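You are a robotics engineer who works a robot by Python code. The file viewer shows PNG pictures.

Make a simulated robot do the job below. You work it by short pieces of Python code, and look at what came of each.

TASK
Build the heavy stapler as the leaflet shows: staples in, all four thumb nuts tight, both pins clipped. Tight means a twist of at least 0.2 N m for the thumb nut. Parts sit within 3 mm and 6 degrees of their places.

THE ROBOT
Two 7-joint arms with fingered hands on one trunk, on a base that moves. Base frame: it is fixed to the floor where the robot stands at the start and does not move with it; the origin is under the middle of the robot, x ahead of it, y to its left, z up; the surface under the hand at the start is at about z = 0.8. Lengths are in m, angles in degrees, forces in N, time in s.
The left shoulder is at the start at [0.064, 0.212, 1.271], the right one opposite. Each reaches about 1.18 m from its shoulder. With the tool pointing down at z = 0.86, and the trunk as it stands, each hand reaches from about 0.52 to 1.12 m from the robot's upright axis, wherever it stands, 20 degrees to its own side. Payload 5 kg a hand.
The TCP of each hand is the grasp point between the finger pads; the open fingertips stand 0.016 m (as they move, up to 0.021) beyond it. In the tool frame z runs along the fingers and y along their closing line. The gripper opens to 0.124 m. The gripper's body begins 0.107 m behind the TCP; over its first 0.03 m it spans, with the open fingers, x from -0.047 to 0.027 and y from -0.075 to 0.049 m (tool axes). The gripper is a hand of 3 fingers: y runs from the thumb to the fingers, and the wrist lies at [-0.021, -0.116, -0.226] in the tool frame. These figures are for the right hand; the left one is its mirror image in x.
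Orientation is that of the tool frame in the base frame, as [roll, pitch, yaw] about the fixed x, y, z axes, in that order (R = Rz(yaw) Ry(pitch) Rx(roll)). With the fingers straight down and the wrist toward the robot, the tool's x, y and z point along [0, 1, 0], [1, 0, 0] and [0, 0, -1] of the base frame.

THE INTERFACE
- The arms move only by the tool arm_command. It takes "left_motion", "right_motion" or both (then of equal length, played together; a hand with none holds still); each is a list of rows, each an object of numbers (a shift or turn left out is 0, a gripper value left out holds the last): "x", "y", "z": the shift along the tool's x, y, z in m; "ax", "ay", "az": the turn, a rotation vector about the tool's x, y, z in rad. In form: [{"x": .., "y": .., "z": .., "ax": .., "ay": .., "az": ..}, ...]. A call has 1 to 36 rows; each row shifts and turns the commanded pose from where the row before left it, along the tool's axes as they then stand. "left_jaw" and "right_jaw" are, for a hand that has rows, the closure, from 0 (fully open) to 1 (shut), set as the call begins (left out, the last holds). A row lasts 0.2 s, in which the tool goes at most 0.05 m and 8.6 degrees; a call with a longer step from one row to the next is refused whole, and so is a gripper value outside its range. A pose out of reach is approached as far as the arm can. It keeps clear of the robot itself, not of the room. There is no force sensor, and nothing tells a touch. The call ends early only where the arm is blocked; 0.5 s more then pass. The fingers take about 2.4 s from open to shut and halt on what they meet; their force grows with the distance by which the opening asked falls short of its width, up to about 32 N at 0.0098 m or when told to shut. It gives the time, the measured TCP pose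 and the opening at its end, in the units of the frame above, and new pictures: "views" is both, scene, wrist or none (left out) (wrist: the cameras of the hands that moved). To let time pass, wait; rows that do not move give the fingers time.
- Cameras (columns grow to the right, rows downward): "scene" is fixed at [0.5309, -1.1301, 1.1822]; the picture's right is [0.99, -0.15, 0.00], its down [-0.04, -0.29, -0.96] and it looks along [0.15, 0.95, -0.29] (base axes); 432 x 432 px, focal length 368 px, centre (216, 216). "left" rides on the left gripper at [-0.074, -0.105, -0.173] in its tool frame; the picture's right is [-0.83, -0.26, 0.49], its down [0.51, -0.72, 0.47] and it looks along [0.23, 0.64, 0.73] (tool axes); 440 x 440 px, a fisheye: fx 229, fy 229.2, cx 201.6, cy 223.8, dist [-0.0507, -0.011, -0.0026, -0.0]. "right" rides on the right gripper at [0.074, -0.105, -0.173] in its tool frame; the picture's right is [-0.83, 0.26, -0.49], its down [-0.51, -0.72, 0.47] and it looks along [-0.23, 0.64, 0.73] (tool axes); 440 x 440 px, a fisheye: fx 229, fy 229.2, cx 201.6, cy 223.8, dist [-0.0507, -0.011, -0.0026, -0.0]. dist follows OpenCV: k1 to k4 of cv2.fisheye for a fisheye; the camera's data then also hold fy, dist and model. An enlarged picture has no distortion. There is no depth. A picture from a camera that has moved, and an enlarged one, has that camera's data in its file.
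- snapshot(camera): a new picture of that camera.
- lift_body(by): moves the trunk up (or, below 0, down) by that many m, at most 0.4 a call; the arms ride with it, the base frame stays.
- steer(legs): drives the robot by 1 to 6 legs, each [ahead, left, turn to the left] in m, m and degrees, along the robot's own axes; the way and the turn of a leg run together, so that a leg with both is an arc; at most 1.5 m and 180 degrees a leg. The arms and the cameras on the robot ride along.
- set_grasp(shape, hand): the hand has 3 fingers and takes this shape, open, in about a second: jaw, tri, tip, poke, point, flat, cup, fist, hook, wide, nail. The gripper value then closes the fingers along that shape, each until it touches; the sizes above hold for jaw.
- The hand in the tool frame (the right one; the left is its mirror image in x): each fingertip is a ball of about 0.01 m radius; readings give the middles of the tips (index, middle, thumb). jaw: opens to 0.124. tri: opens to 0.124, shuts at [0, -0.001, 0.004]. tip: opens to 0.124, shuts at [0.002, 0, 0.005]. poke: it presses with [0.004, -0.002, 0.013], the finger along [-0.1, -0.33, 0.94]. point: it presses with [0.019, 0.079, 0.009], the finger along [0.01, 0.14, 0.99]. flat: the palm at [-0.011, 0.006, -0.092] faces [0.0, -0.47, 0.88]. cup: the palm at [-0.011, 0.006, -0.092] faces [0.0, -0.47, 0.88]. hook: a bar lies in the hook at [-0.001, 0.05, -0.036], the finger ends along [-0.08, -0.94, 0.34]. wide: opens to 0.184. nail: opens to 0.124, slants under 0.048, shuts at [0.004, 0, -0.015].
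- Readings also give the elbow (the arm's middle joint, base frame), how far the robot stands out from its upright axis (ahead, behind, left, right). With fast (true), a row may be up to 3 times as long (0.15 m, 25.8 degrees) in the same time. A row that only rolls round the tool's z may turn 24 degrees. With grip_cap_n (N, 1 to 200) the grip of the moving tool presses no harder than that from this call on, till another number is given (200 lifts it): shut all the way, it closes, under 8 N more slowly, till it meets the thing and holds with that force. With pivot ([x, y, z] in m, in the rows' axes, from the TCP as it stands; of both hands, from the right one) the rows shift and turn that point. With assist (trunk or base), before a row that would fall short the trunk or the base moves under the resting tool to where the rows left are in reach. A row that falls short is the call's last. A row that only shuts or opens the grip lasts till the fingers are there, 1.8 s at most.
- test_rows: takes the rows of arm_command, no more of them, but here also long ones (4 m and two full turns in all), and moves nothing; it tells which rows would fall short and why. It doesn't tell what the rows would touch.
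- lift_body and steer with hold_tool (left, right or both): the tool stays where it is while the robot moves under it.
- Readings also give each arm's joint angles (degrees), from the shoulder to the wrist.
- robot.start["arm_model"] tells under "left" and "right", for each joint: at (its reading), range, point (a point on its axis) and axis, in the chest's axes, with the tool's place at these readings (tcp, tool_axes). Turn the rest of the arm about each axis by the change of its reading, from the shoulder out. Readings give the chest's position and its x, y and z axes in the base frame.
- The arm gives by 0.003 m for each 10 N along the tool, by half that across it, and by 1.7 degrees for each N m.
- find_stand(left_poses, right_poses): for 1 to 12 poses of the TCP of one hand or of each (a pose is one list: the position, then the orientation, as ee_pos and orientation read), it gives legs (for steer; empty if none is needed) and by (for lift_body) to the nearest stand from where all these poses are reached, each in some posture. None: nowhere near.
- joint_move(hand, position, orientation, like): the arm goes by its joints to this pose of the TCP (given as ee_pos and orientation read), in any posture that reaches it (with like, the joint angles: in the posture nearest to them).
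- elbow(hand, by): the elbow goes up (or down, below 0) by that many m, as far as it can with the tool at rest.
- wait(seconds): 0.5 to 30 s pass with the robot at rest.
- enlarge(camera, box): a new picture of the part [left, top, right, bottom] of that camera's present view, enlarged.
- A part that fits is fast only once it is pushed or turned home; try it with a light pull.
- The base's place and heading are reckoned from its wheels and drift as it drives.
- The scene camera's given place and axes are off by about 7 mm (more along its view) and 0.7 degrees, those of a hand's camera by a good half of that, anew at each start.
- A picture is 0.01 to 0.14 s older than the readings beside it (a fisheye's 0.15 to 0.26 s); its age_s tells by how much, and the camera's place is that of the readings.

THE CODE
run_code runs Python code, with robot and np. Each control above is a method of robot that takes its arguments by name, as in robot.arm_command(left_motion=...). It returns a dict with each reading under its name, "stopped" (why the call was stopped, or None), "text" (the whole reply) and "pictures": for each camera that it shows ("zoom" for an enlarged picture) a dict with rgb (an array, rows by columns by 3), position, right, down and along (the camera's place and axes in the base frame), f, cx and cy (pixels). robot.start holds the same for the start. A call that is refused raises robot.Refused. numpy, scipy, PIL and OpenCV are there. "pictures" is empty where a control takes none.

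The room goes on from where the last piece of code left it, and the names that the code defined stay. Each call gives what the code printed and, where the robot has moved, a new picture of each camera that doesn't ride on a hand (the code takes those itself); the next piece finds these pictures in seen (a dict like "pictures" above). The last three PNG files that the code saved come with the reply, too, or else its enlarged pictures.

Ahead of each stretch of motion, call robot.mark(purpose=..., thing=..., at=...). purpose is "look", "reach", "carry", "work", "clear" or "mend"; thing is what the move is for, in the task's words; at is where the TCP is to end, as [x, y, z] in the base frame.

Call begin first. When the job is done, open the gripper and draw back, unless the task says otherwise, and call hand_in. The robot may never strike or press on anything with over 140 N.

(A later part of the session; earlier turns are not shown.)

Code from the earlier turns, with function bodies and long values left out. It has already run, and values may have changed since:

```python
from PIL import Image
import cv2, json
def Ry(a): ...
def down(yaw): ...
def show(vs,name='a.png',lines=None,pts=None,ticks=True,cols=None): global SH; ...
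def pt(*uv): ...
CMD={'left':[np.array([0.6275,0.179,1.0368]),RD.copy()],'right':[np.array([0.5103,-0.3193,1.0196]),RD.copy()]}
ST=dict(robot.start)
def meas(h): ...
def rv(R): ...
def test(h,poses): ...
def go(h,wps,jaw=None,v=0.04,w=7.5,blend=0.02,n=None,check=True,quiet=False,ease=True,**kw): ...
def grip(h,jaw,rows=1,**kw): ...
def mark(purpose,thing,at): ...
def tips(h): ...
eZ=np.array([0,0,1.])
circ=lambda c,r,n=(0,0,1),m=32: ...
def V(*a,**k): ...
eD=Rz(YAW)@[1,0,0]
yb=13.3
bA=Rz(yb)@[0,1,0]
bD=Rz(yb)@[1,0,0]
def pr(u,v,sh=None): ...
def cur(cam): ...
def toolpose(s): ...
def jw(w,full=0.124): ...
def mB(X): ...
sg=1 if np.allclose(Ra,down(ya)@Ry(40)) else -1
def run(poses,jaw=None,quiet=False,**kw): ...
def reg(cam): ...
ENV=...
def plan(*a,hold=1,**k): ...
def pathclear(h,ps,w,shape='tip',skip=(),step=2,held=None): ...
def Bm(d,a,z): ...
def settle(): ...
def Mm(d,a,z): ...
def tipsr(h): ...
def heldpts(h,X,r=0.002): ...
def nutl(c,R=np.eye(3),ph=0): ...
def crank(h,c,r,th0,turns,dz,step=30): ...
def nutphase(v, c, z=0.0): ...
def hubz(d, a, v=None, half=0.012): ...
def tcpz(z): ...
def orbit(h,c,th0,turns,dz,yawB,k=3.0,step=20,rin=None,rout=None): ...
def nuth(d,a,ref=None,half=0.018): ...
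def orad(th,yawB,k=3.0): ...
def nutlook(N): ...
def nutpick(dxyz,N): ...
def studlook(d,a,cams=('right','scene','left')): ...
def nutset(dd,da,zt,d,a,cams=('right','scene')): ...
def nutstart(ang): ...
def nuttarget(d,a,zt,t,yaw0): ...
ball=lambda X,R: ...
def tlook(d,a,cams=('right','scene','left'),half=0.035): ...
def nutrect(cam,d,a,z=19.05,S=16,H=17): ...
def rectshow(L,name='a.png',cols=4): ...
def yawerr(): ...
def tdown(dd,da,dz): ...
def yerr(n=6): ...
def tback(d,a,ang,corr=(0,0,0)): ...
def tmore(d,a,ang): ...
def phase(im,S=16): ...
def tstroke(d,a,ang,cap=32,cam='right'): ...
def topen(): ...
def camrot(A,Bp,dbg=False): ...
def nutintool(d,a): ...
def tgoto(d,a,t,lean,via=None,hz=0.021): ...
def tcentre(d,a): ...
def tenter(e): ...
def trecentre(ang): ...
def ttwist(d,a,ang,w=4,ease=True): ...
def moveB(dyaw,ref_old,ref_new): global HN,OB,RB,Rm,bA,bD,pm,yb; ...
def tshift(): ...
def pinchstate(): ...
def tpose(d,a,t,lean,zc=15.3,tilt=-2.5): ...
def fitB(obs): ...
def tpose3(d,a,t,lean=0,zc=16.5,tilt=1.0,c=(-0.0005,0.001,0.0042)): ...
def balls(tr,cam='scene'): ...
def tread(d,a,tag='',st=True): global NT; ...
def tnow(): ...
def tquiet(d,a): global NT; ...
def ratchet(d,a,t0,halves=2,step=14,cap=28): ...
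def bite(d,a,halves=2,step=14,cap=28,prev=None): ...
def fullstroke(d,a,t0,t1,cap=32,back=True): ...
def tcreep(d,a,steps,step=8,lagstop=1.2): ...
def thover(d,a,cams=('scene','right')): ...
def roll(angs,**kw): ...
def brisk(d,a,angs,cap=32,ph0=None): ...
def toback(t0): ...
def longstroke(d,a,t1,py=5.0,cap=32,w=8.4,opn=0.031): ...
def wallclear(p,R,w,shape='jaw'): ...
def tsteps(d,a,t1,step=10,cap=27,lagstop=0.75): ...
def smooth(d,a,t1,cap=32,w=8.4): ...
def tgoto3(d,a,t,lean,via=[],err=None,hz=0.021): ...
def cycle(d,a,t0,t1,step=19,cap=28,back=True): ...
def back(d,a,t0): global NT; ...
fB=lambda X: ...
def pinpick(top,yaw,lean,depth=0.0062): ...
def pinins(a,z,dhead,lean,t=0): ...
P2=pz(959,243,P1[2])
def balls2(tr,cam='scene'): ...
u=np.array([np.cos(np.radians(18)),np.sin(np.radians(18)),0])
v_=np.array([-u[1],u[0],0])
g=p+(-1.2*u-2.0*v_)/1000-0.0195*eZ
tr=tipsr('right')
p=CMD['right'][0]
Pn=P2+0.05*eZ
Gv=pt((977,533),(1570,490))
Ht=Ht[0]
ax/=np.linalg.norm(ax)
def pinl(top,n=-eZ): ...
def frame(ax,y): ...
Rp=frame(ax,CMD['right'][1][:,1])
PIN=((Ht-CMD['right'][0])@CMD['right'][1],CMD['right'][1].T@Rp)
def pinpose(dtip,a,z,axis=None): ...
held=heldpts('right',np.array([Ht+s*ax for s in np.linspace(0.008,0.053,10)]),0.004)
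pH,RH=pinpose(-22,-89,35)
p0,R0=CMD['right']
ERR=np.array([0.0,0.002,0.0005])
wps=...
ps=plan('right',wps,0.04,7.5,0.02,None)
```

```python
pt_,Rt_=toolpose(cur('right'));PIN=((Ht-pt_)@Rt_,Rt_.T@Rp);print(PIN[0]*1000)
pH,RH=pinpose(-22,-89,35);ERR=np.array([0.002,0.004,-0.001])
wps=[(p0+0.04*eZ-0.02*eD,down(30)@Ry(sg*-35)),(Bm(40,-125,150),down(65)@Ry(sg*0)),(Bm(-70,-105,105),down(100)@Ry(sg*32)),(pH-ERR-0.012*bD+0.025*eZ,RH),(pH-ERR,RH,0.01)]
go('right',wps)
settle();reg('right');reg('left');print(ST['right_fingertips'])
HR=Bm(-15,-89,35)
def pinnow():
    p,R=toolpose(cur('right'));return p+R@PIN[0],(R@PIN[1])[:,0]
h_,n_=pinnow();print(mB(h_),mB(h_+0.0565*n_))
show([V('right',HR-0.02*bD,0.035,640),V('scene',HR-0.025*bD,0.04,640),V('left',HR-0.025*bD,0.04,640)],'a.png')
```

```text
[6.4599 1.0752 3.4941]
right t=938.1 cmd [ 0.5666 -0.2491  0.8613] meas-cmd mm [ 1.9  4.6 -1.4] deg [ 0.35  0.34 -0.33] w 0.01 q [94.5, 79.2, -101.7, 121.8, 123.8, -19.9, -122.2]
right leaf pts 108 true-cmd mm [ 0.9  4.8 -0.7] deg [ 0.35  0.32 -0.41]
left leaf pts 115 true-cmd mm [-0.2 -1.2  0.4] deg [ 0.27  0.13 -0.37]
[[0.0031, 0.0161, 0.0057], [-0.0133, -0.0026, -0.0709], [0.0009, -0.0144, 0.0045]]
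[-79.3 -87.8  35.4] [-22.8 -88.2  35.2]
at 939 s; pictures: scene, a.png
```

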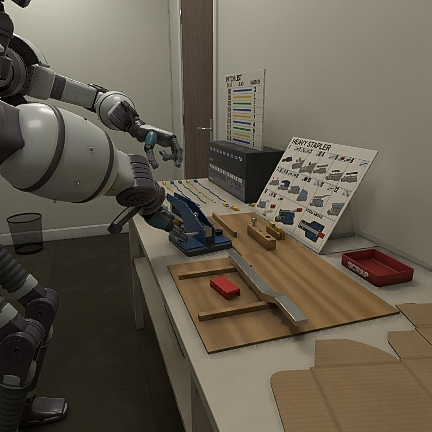

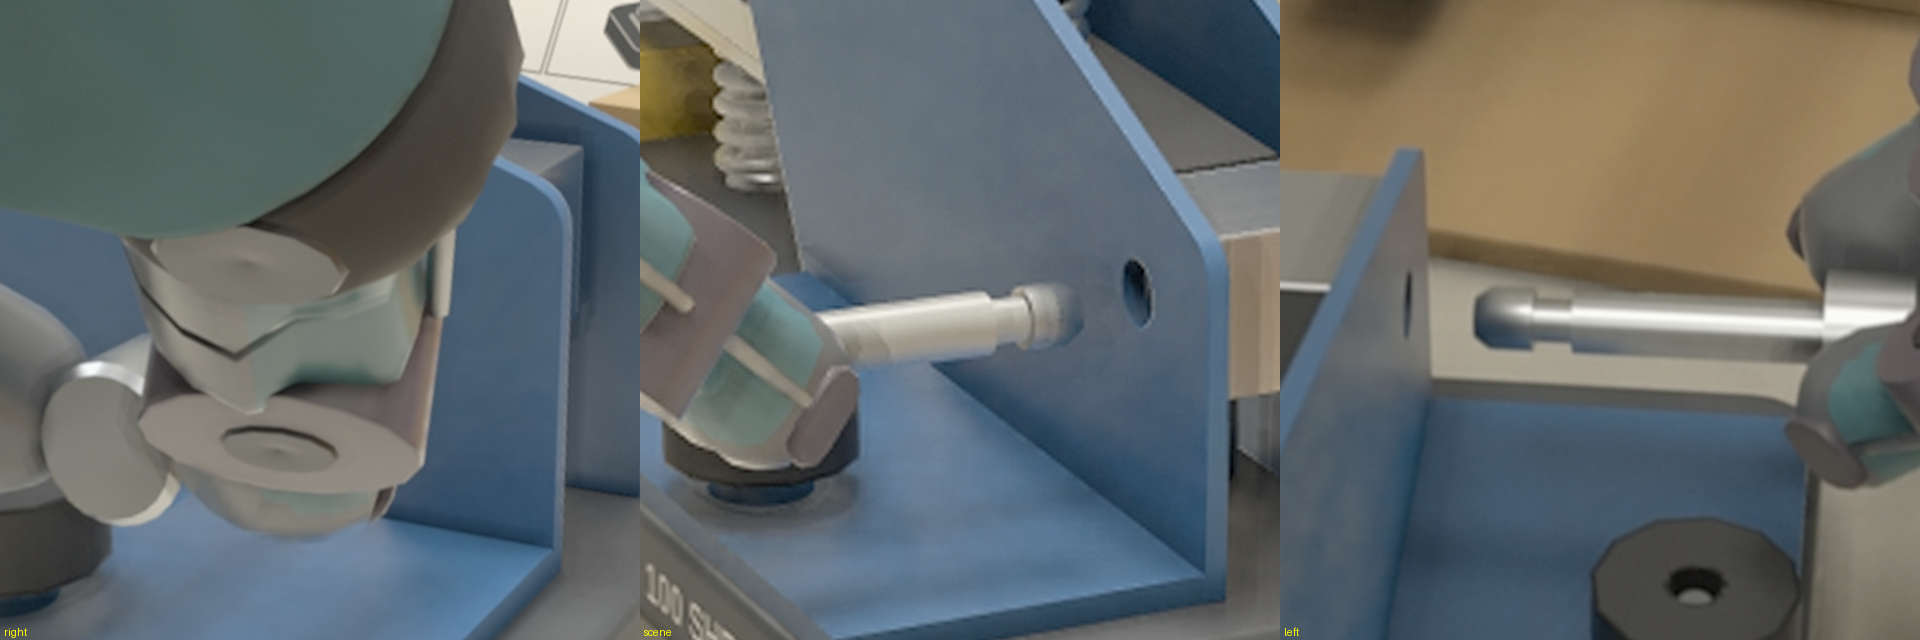

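```python
axl=[np.array([Bm(d,-89,35) for d in(-75,-15)])]
show([V('scene',HR-0.024*bD,0.03,950),V('left',HR-0.024*bD,0.03,950)],'a.png')
```

```text
at 939 s; pictures: a.png
```

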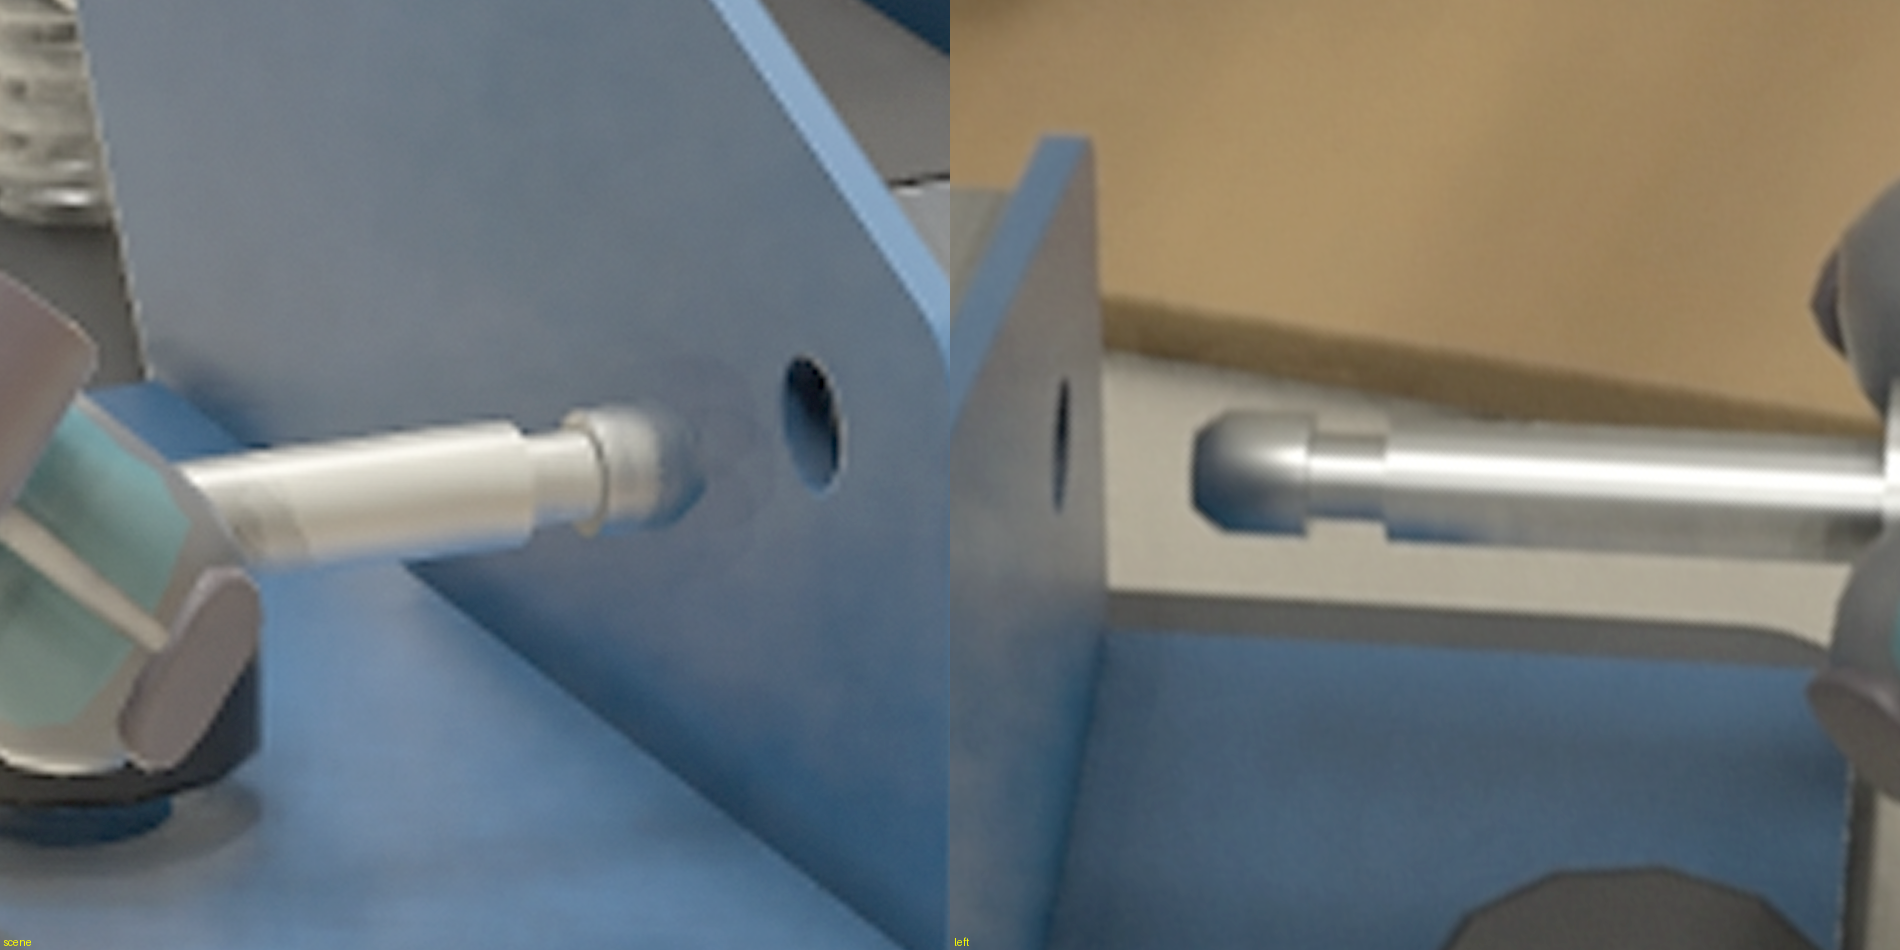

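```python
def axis2(sA,sB):
    """each: two picture points on the pin's centre line in one view; gives the line in B (mm) as a(d), z(d)"""
    N=[];c=[]
    for s in(sA,sB):
        (o,d0),(o,d1)=pr(*s[0]),pr(*s[1]);n=np.cross(d0,d1);n/=np.linalg.norm(n);N.append(n@RB);c.append(n@(o-OB)*1000)
    N=np.array(N);c=np.array(c)
    return lambda d:np.linalg.solve(N[:,1:],c-N[:,0]*d)
H_=pt((813.5,424),(1061,445));print('hole',mB(H_[0]),H_[1])
L_=axis2(((278,510),(586,472.5)),((1850,499.5),(1309.5,473.5)))
print([(d,L_(d).round(2)) for d in(-73,-45,-23,-15)]);print('groove end',mB(pt((586,472.5),(1309.5,473.5))[0]))
sl=(L_(0)-L_(-1));print('slope deg',np.degrees(sl).round(2))
```

```text
hole [-15.7 -89.9  35.2] [0.0, 0.0]
[(-73, array([-88.48,  35.24])), (-45, array([-89.2 ,  34.55])), (-23, array([-89.77,  34.  ])), (-15, array([-89.98,  33.8 ]))]
groove end [-31.6 -89.6  34.2]
slope deg [-1.48 -1.42]
at 939 s; pictures: none, as the robot has not moved
```

```python
def pinfix(L,hole,dtip):
    sl=L(0)-L(-1);n=RB@np.r_[1,sl];n/=np.linalg.norm(n);w=np.cross(n,bD);D=cv2.Rodrigues(w)[0]
    tip=Bm(dtip,*L(dtip));p,R=CMD['right'];return Bm(dtip,hole[1],hole[2])+D@(p-tip),D@R
p1,R1=pinfix(L_,mB(H_[0]),-24.6)
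mark('work','pin',p1+0.047*bD)
go('right',[(p1+0.005*bD,R1,0.003)],blend=0,quiet=True);settle()
show([V('scene',HR-0.018*bD,0.024,950),V('left',HR-0.018*bD,0.024,950)],'a.png')
```

```text
at 940 s; pictures: scene, a.png
```

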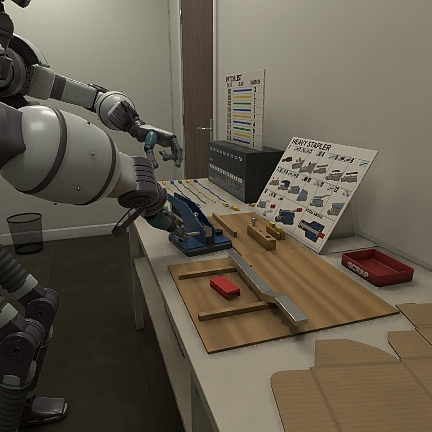

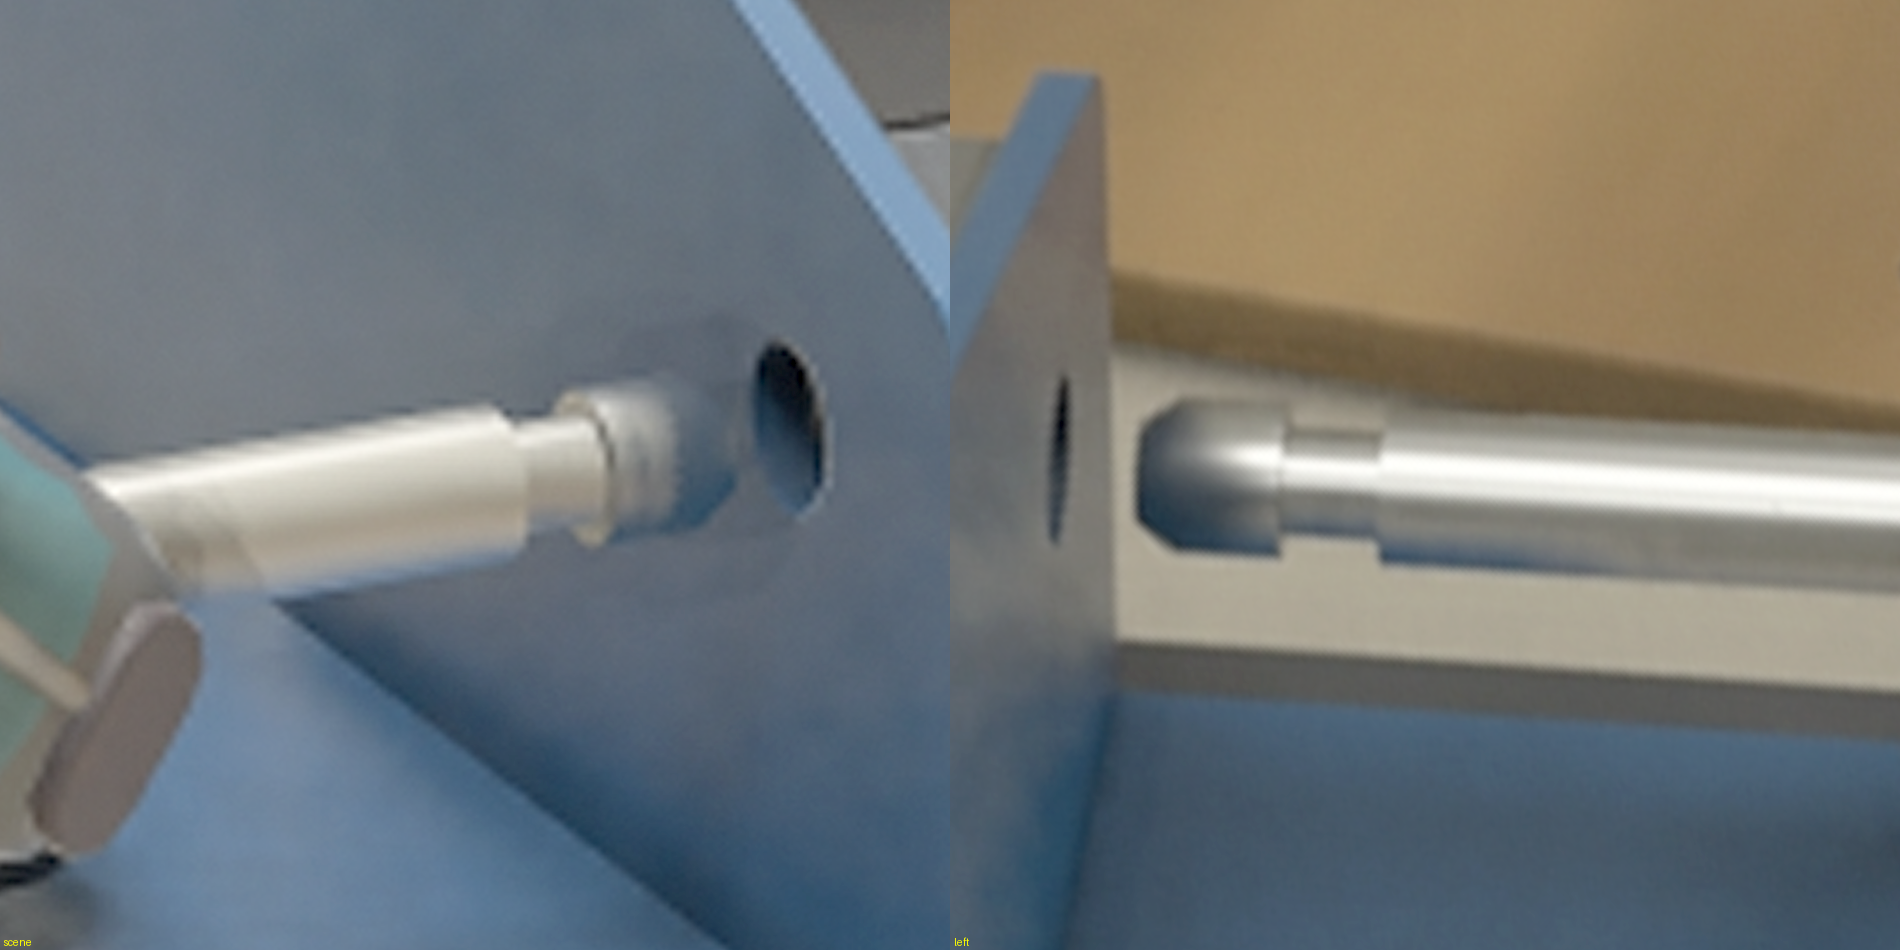

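```python
H_=pt((789,430),(1059.5,458));print('hole',mB(H_[0]),H_[1])
L_=axis2(((210,523),(585,469)),((1880,512),(1283,478)))
print([(d,L_(d).round(2)) for d in(-60,-20,-15.7)],np.degrees(L_(0)-L_(-1)).round(2))
e=mB(H_[0])[1:]-L_(-17);print(e);assert np.abs(e).max()<1.2
p,R=CMD['right'];p=p+(e[0]*bA+e[1]*eZ)/1000
go('right',[(p+0.002*bD,None,0.002),(p+0.016*bD,None,0.003)],blend=0.0003,quiet=True);settle();print(ST['right_fingertips'],(meas('right')[0]-CMD['right'][0])@RB*1000)
show([V('scene',HR-0.008*bD,0.032,950),V('left',HR-0.008*bD,0.032,950)],'a.png')
```

```text
hole [-14.8 -88.6  34.7] [0.0004, 0.0004]
[(-60, array([-88.6 ,  34.72])), (-20, array([-88.96,  34.26])), (-15.7, array([-89.  ,  34.21]))] [-0.52 -0.66]
[0.392  0.4739]
[[0.0031, 0.0161, 0.0057], [-0.0133, -0.0026, -0.0709], [0.0009, -0.0144, 0.0045]] [ 2.328   4.8546 -0.6485]
at 943 s; pictures: scene, a.png
```

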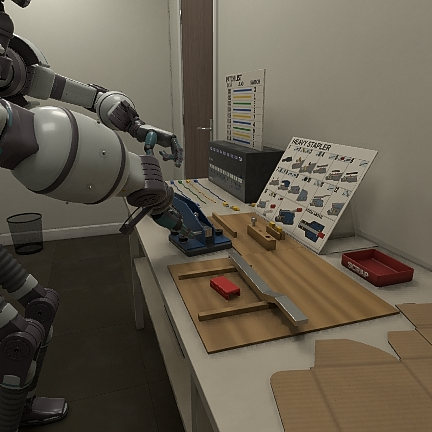

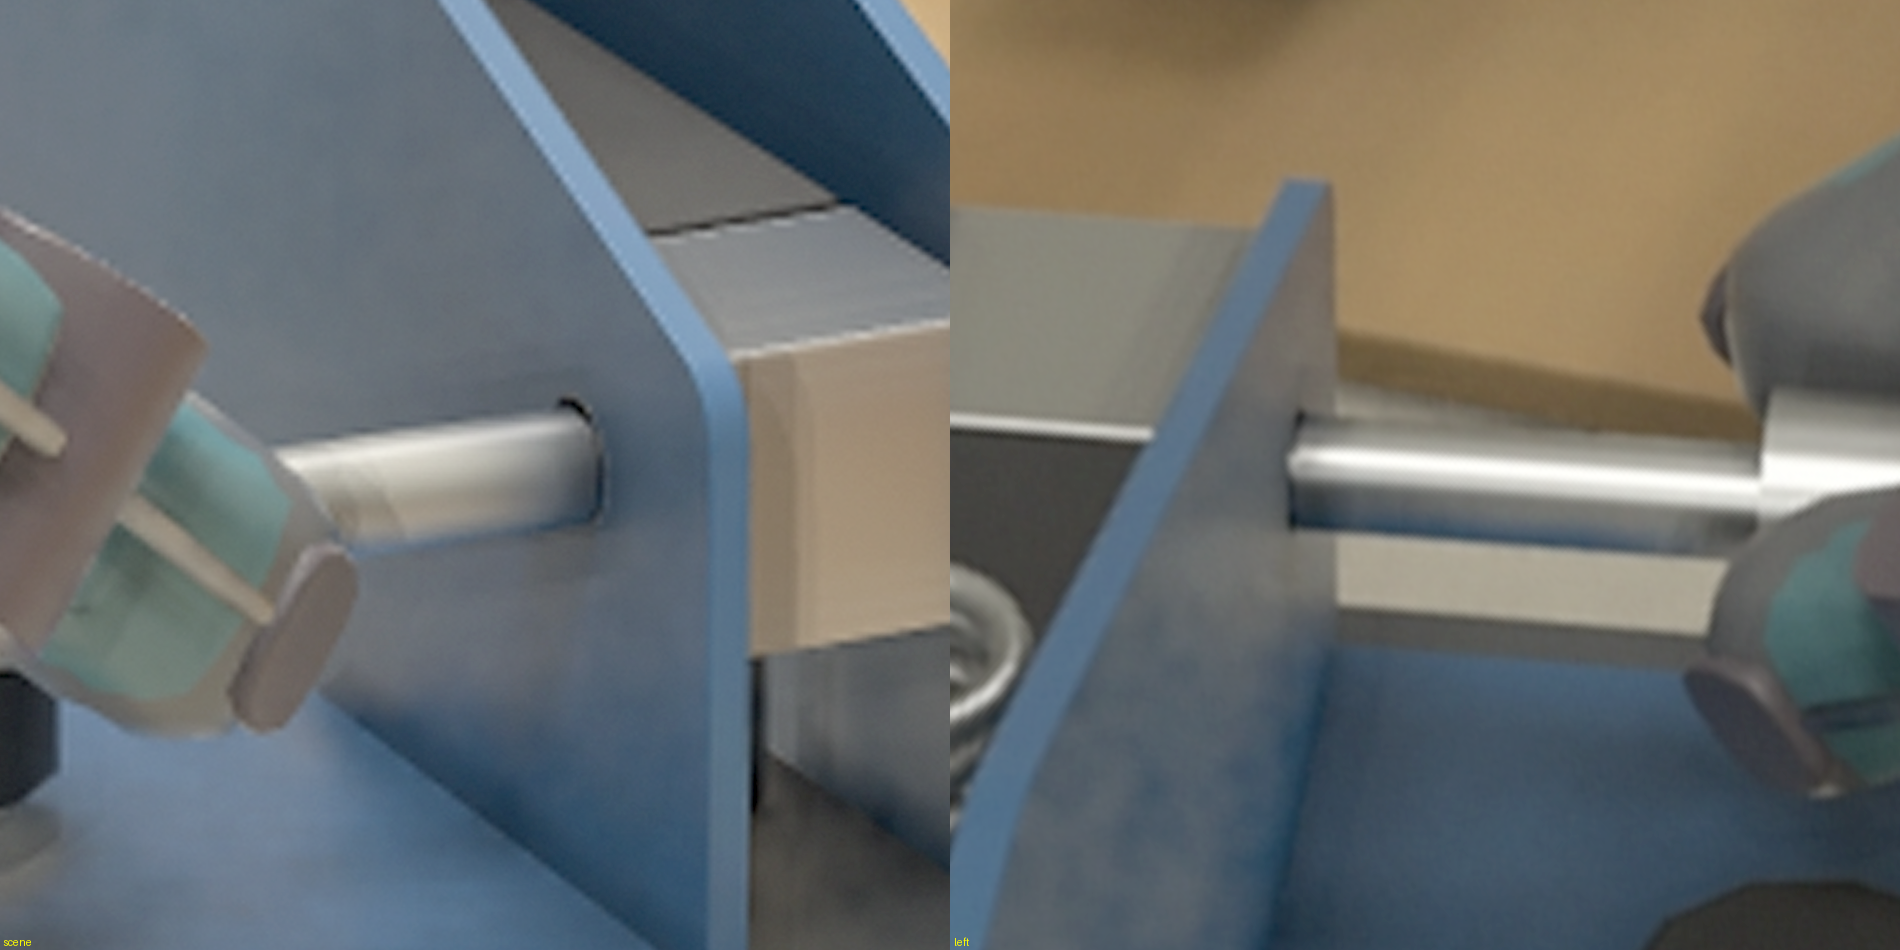

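```python
p,R=CMD['right']
go('right',[(p+0.0245*bD+0.0002*eZ,None,0.004)],blend=0,quiet=True);settle();print(ST['right_fingertips'],(meas('right')[0]-CMD['right'][0])@RB*1000)
show([V('scene',HR+0.01*bD,0.04,950),V('left',HR+0.01*bD,0.04,950)],'a.png')
```

```text
[[0.0032, 0.0097, 0.0054], [-0.0125, -0.0029, -0.0668], [0.0, -0.0102, 0.0029]] [ 2.3832  4.9114 -0.1485]
at 945 s; pictures: scene, a.png
```

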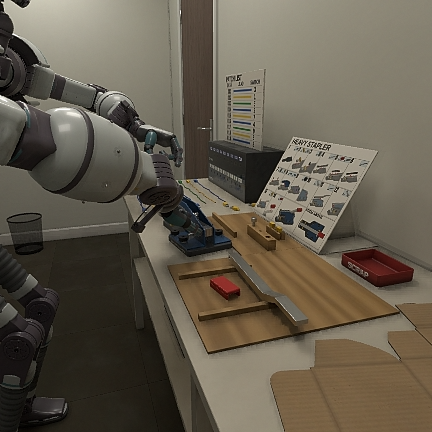

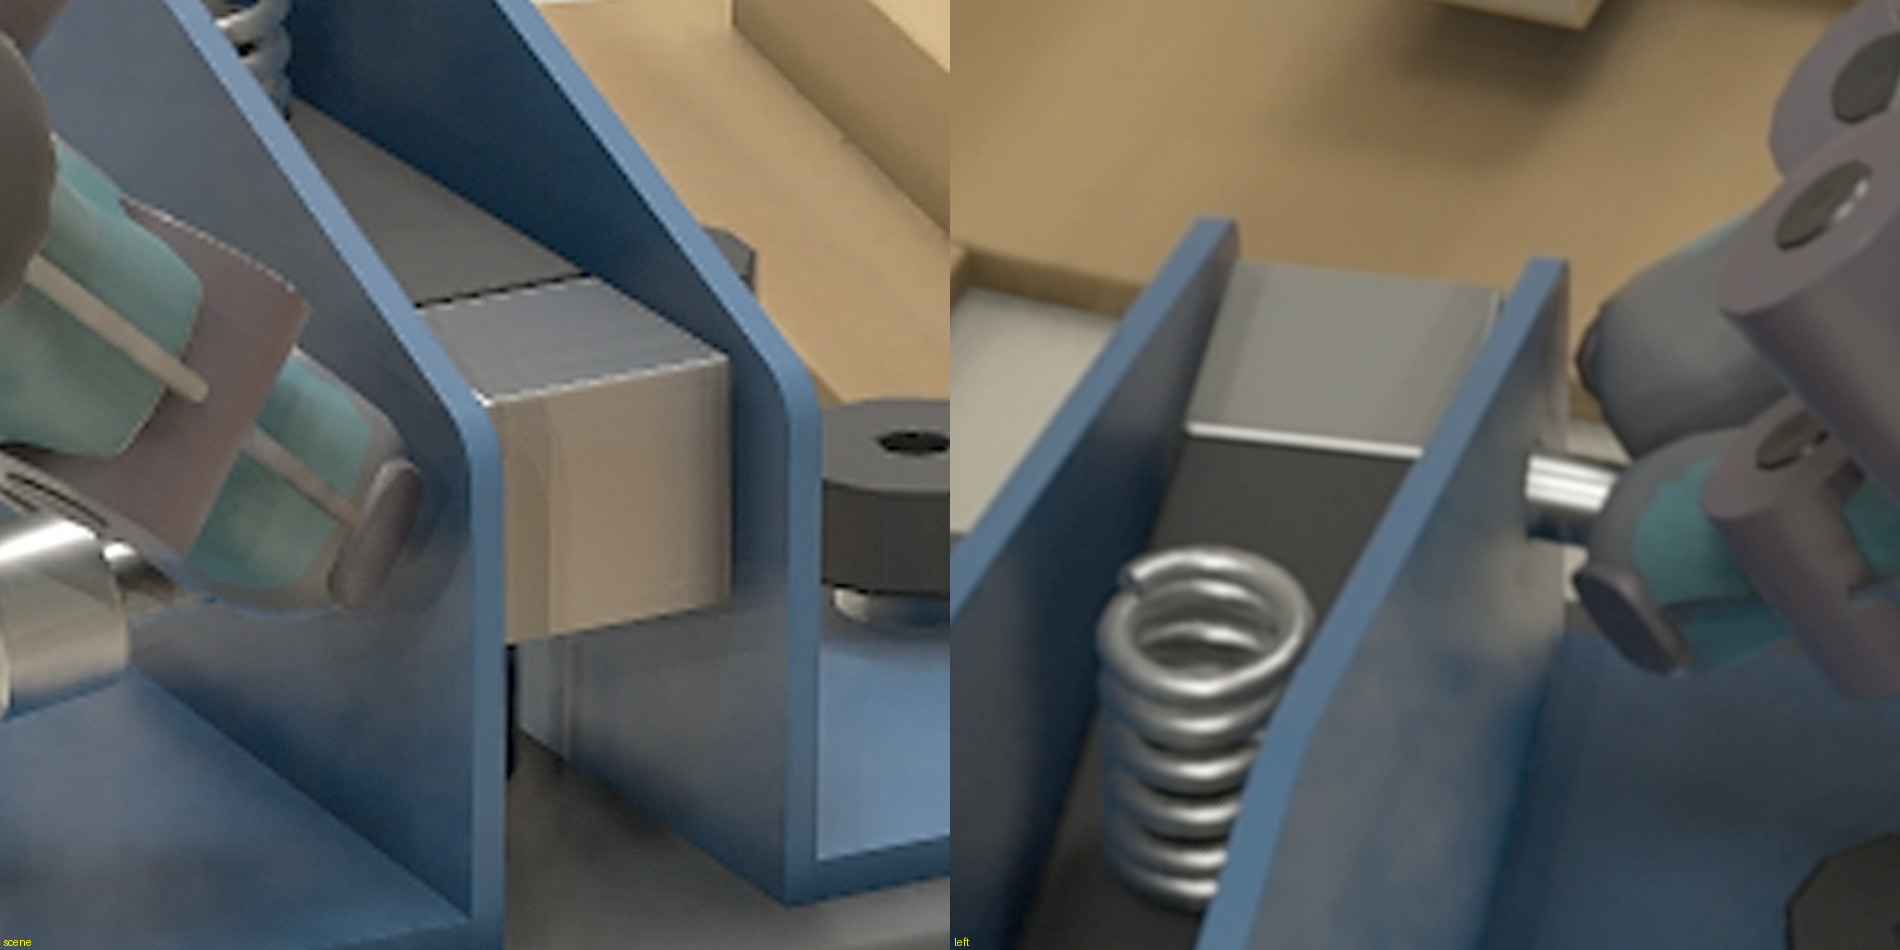

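```python
tr=tips('right');print([mB(x) for x in tr])
show([V('scene',HR-0.025*bD,0.035,640),V('left',HR-0.025*bD,0.035,640),V('right',HR-0.025*bD,0.035,640)],'a.png',lines=[np.array([Bm(d,-89,35) for d in(-75,-15)])],pts=tr[[0,2]])
```

```text
[array([-30.4, -79.7,  37.4]), array([-71.4, -93.5,  98.6]), array([-29.6, -99.6,  41.3])]
at 945 s; pictures: a.png
```

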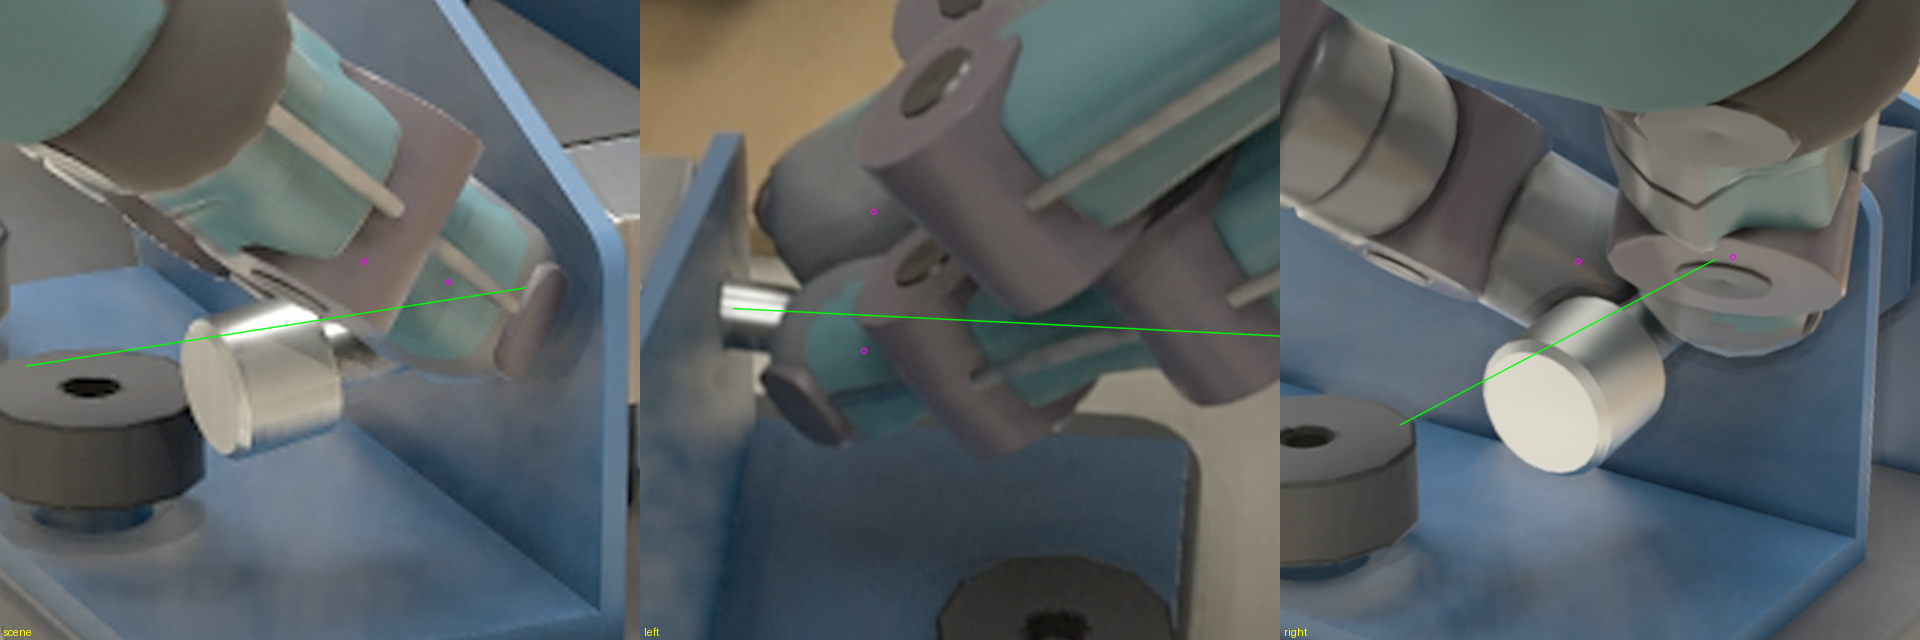

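```python
reg('right');r_=pt((209,386),(1541,408));print(mB(r_[0]),r_[1])
hd=r_[0];n_=Bm(-15,-89,33.9)-hd;n_/=np.linalg.norm(n_);tgt=hd+0.0058*n_;print(mB(tgt),np.degrees(np.arcsin(n_@RB)))
pt_,Rt_=toolpose(cur('right'));gp=PIN[0]+PIN[1][:,0]*0.0062;print('grip point in tool',gp*1000)
mv=tgt-(pt_+Rt_@gp);print(mv@RB*1000)
p,R=CMD['right'];mark('mend','pin',p+mv)
grip('right',jw(0.028),grip_cap_n=12,quiet=True)
go('right',[(p+mv*0.6+0.001*eZ,None,0.008),(p+mv,None,0.005)],blend=0.001,quiet=True)
settle();reg('right');tr=tipsr('right');print([mB(x) for x in tr[[0,2]]])
show([V('scene',HR-0.03*bD,0.035,640),V('left',HR-0.03*bD,0.035,640),V('right',HR-0.03*bD,0.035,640)],'a.png',lines=pinl(hd,n_),pts=tr[[0,2]])
```

```text
right leaf pts 105 true-cmd mm [0.4 4.8 0.6] deg [ 0.1   0.05 -0.1 ]
[-54.5 -91.7  30.4] [0.0001, 0.0001]
[-48.8 -91.3  30.9] [83.6223  3.8695  5.062 ]
grip point in tool [2.061  1.104  7.8632]
[-20.7483  -2.5049  -6.2385]
right leaf pts 103 true-cmd mm [ 1.1  4.  -0.9] deg [ 0.14  0.1  -0.18]
[array([-50.5, -69.2,  31.9]), array([ -50.3, -118.9,   33.6])]
at 949 s; pictures: scene, a.png
```

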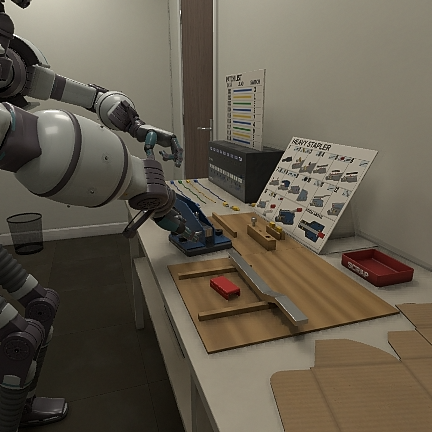

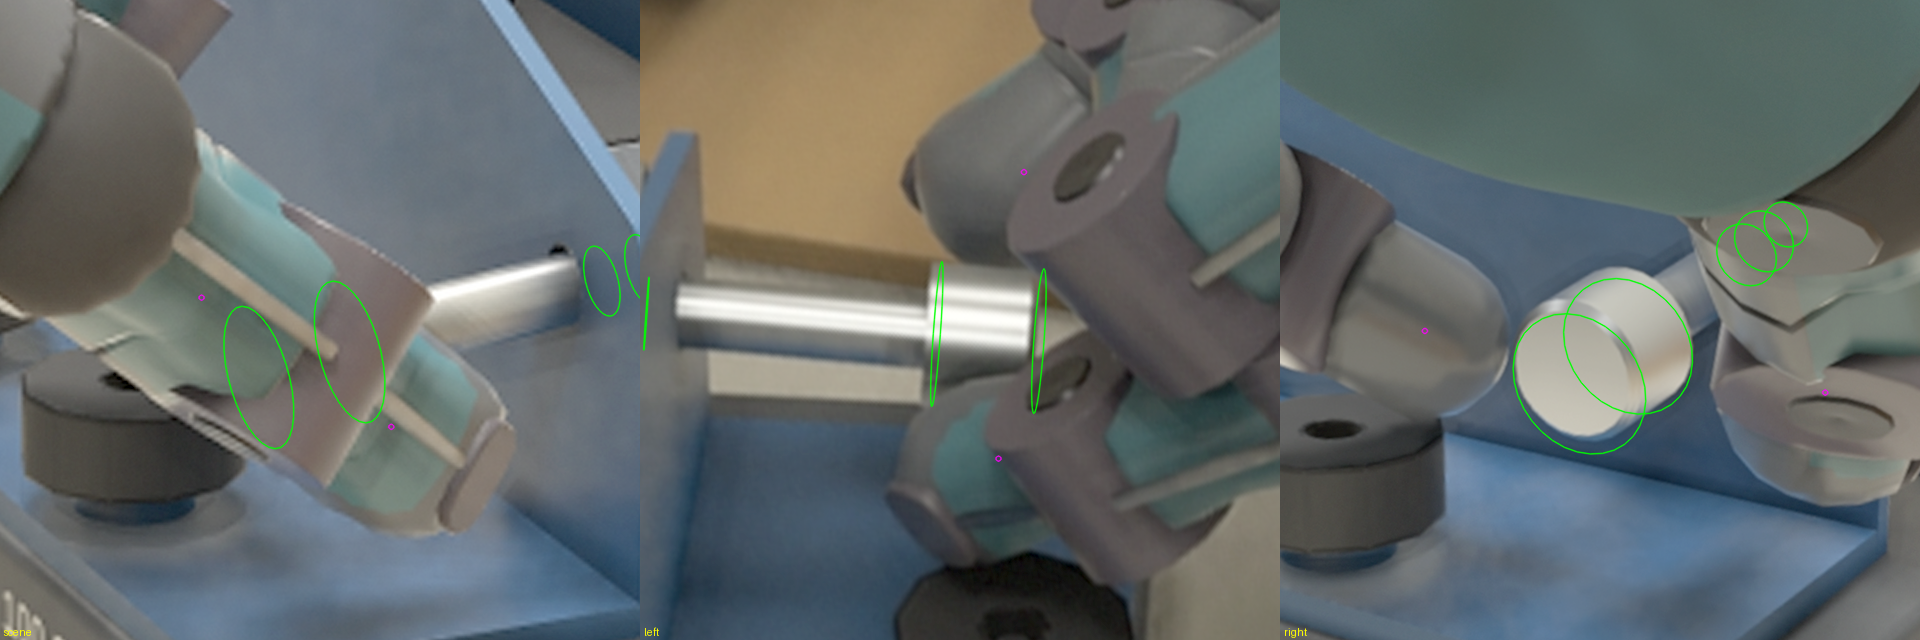

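```python
p,R=CMD['right'];go('right',[(p+(2.2*bA+0.9*eZ-0.6*bD)/1000,None,0.003)],blend=0,quiet=True)
grip('right',1,grip_cap_n=9,quiet=True);print(ST['right_fingertips'])
p,R=CMD['right'];c=p+(2.0*bA+4.2*eZ)/1000
mark('work','pin',c+0.02*bD)
ps=[(p+(c-p)*0.5-0.0004*bD,R),(c+0.0005*eZ-0.0004*bD,R)]+[(c+(1.3*np.cos(t)*eZ+1.3*np.sin(t)*bA+0.55*(i+1)*bD)/1000,R) for i,t in enumerate(np.radians(np.arange(8)*45))]+[(c+0.0046*bD,R)]
run({'right':ps},quiet=True);settle();print(ST['right_fingertips'])
def pinview(H,off=-0.02,half=0.035): show([V(c_,H+off*bD,half,640) for c_ in('scene','left','right')],'a.png')
pinview(HR)
```

```text
[[0.0031, 0.0145, 0.0056], [-0.0131, -0.0051, -0.0604], [0.0001, -0.0164, 0.0039]]
[[0.0031, 0.0145, 0.0056], [-0.0131, -0.0032, -0.0708], [0.0021, -0.0162, 0.0034]]
at 954 s; pictures: scene, a.png
```

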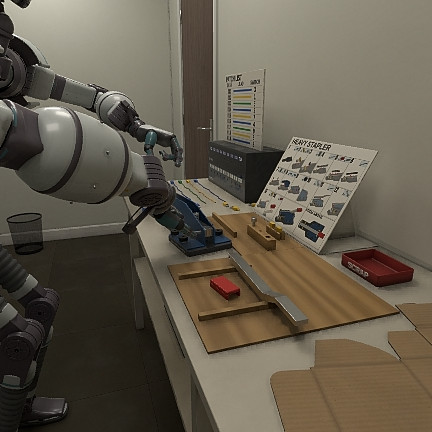

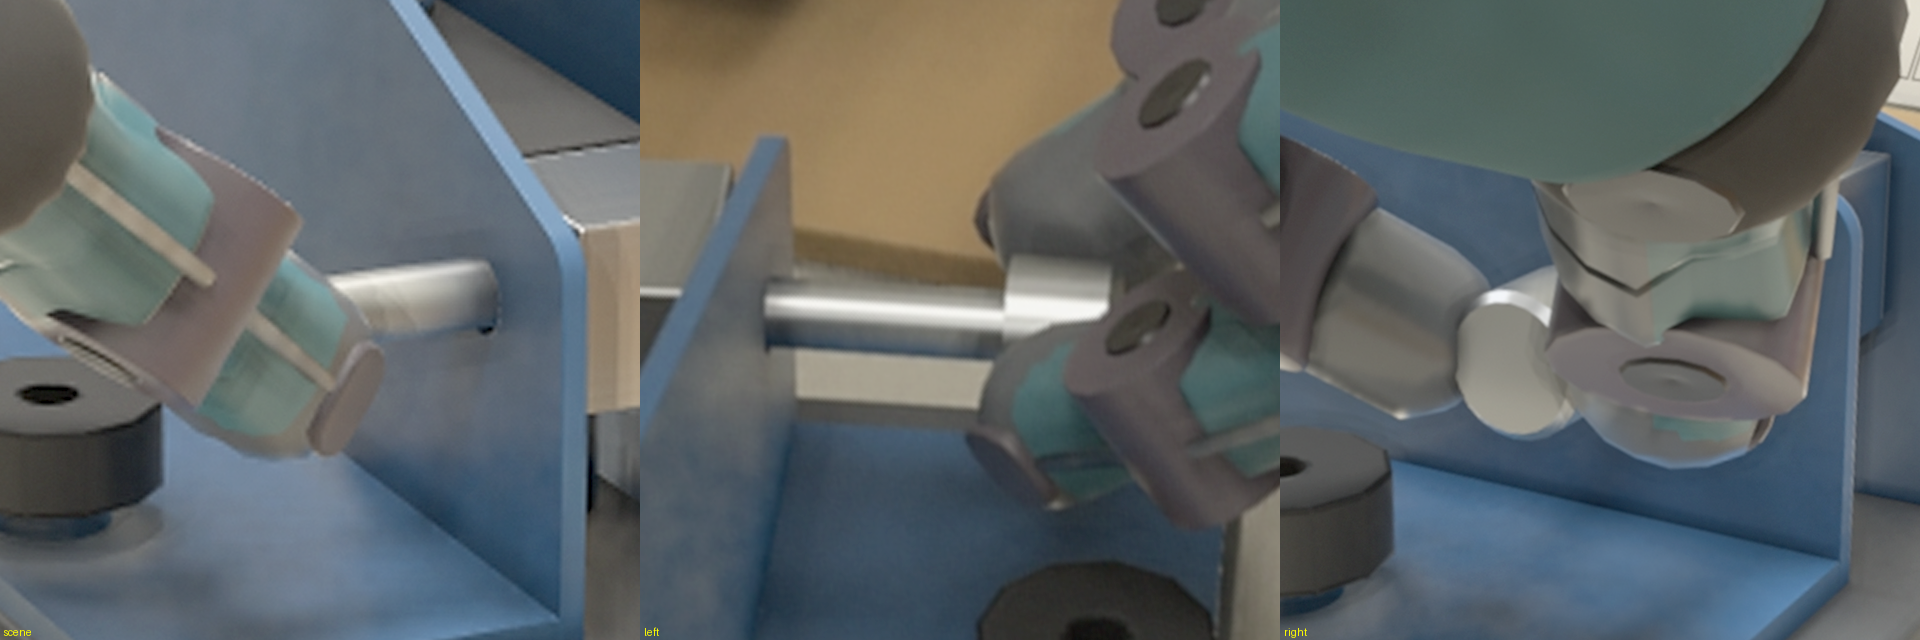

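```python
reg('right');print((meas('right')[0]-CMD['right'][0])@RB*1000,(toolpose(cur('right'))[0]-CMD['right'][0])@RB*1000)
print('head top',mB(pt((1512,369),(1112,318))[0]))
L_=axis2(((365,303),(485,293)),((1000,322),(770,313)));print([(d,L_(d).round(2)) for d in(-50,-15)],np.degrees(L_(0)-L_(-1)).round(2))
mg=[np.array([Mm(d,a,z) for d,a,z in pts_]) for pts_ in []]
show([V('scene',Bm(0,-95,35),0.025,950),V('left',Bm(-8,-90,38),0.025,950)],'a.png')
```

```text
right leaf pts 105 true-cmd mm [-1.   3.7 -0. ] deg [ 0.14  0.19 -0.19]
[ 0.8355  3.929  -0.01  ] [ 0.3349  3.8589 -0.0046]
head top [-52.1 -88.8  35.7]
[(-50, array([-86.94,  36.87])), (-15, array([-88.46,  34.9 ]))] [-2.48 -3.23]
at 954 s; pictures: a.png
```

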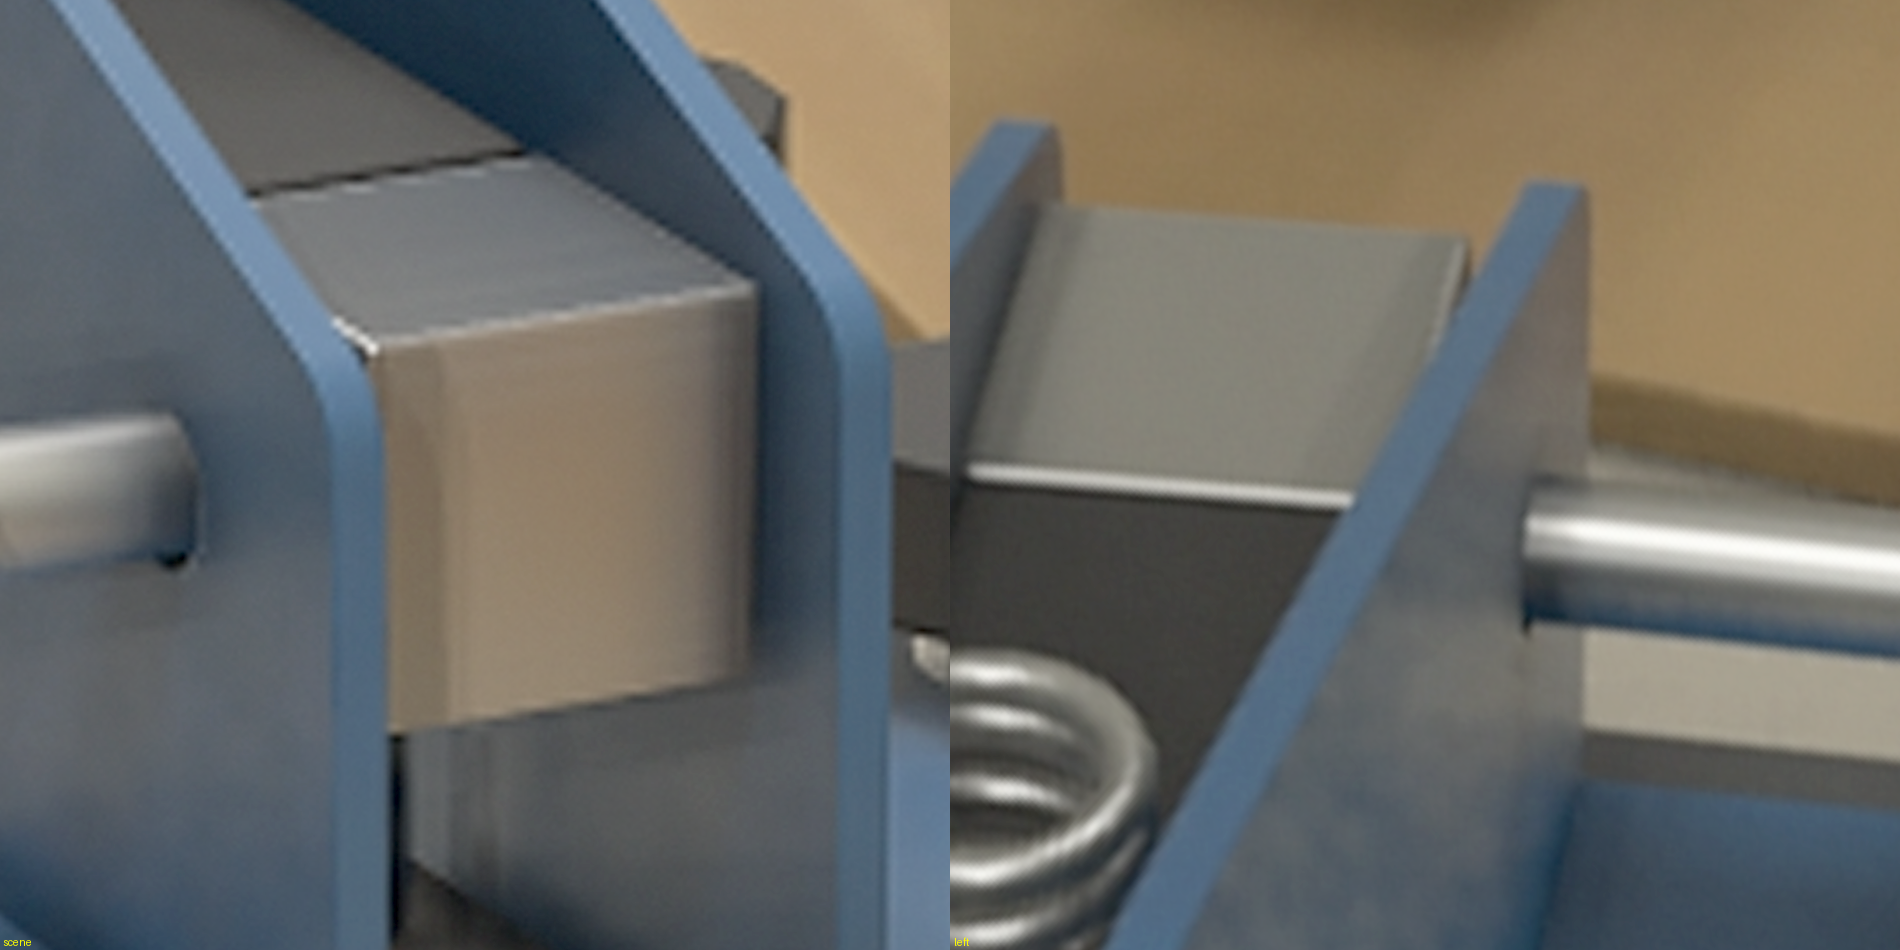

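View /tmp/leaf2.png

```text
The path /tmp/leaf2.png does not exist. Please provide a valid path.
```

```python
import inspect
import os
print(os.getcwd(), [f for f in os.listdir('.') if f.endswith('.png')])
im=Image.open('leaf2.png');print(im.size);im.save('b.png')
pinview(HR)
print(ST['text'])
```

```text
/workdir/runs/start0 ['leaf2.png', 'or.png', 'r.png', 'leaf.png', 'ol.png', 'a.png', 'os.png', 'c.png', 'l.png', 'z.png', 'b.png']
(1900, 1400)
t: 954.4
left_ee_pos: [0.5455, 0.0801, 0.989]
left_orientation: [-180.0, 44.7, 99.4]
left_gripper_width: 0.0531
left_shape: tip
left_fingertips: [[-0.0004, 0.0371, 0.0052], [0.013, -0.0043, -0.0569], [0.0001, -0.0375, 0.004]]
left_joint angles: [92.4, 68.9, -90.1, 142.3, 21.5, -47.2, 121.3]
left_elbow: [0.2536, 0.6452, 1.1969]
right_ee_pos: [0.5927, -0.2347, 0.8606]
right_orientation: [179.3, 46.1, -159.1]
right_gripper_width: 0.0132
right_shape: tip
right_fingertips: [[0.0031, 0.0145, 0.0056], [-0.0131, -0.0032, -0.0708], [0.0021, -0.0162, 0.0034]]
right_joint angles: [94.2, 76.4, -100.0, 118.9, 126.5, -21.1, -125.6]
right_elbow: [0.2014, -0.6665, 1.215]
trunk travel left (down, up): [-0.463, 0.101]
robot x, y, heading: [0.0013, -0.0018, -0.0]
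stands out: [0.618, 0.26, 0.717, 0.752]
chest position: [0.0445, 0.0005, 1.2792]
chest axes: [[0.9114, 0.0001, -0.4115], [0.0, 1.0, 0.0003], [0.4115, -0.0003, 0.9114]]
at 954 s; pictures: b.png, a.png
```

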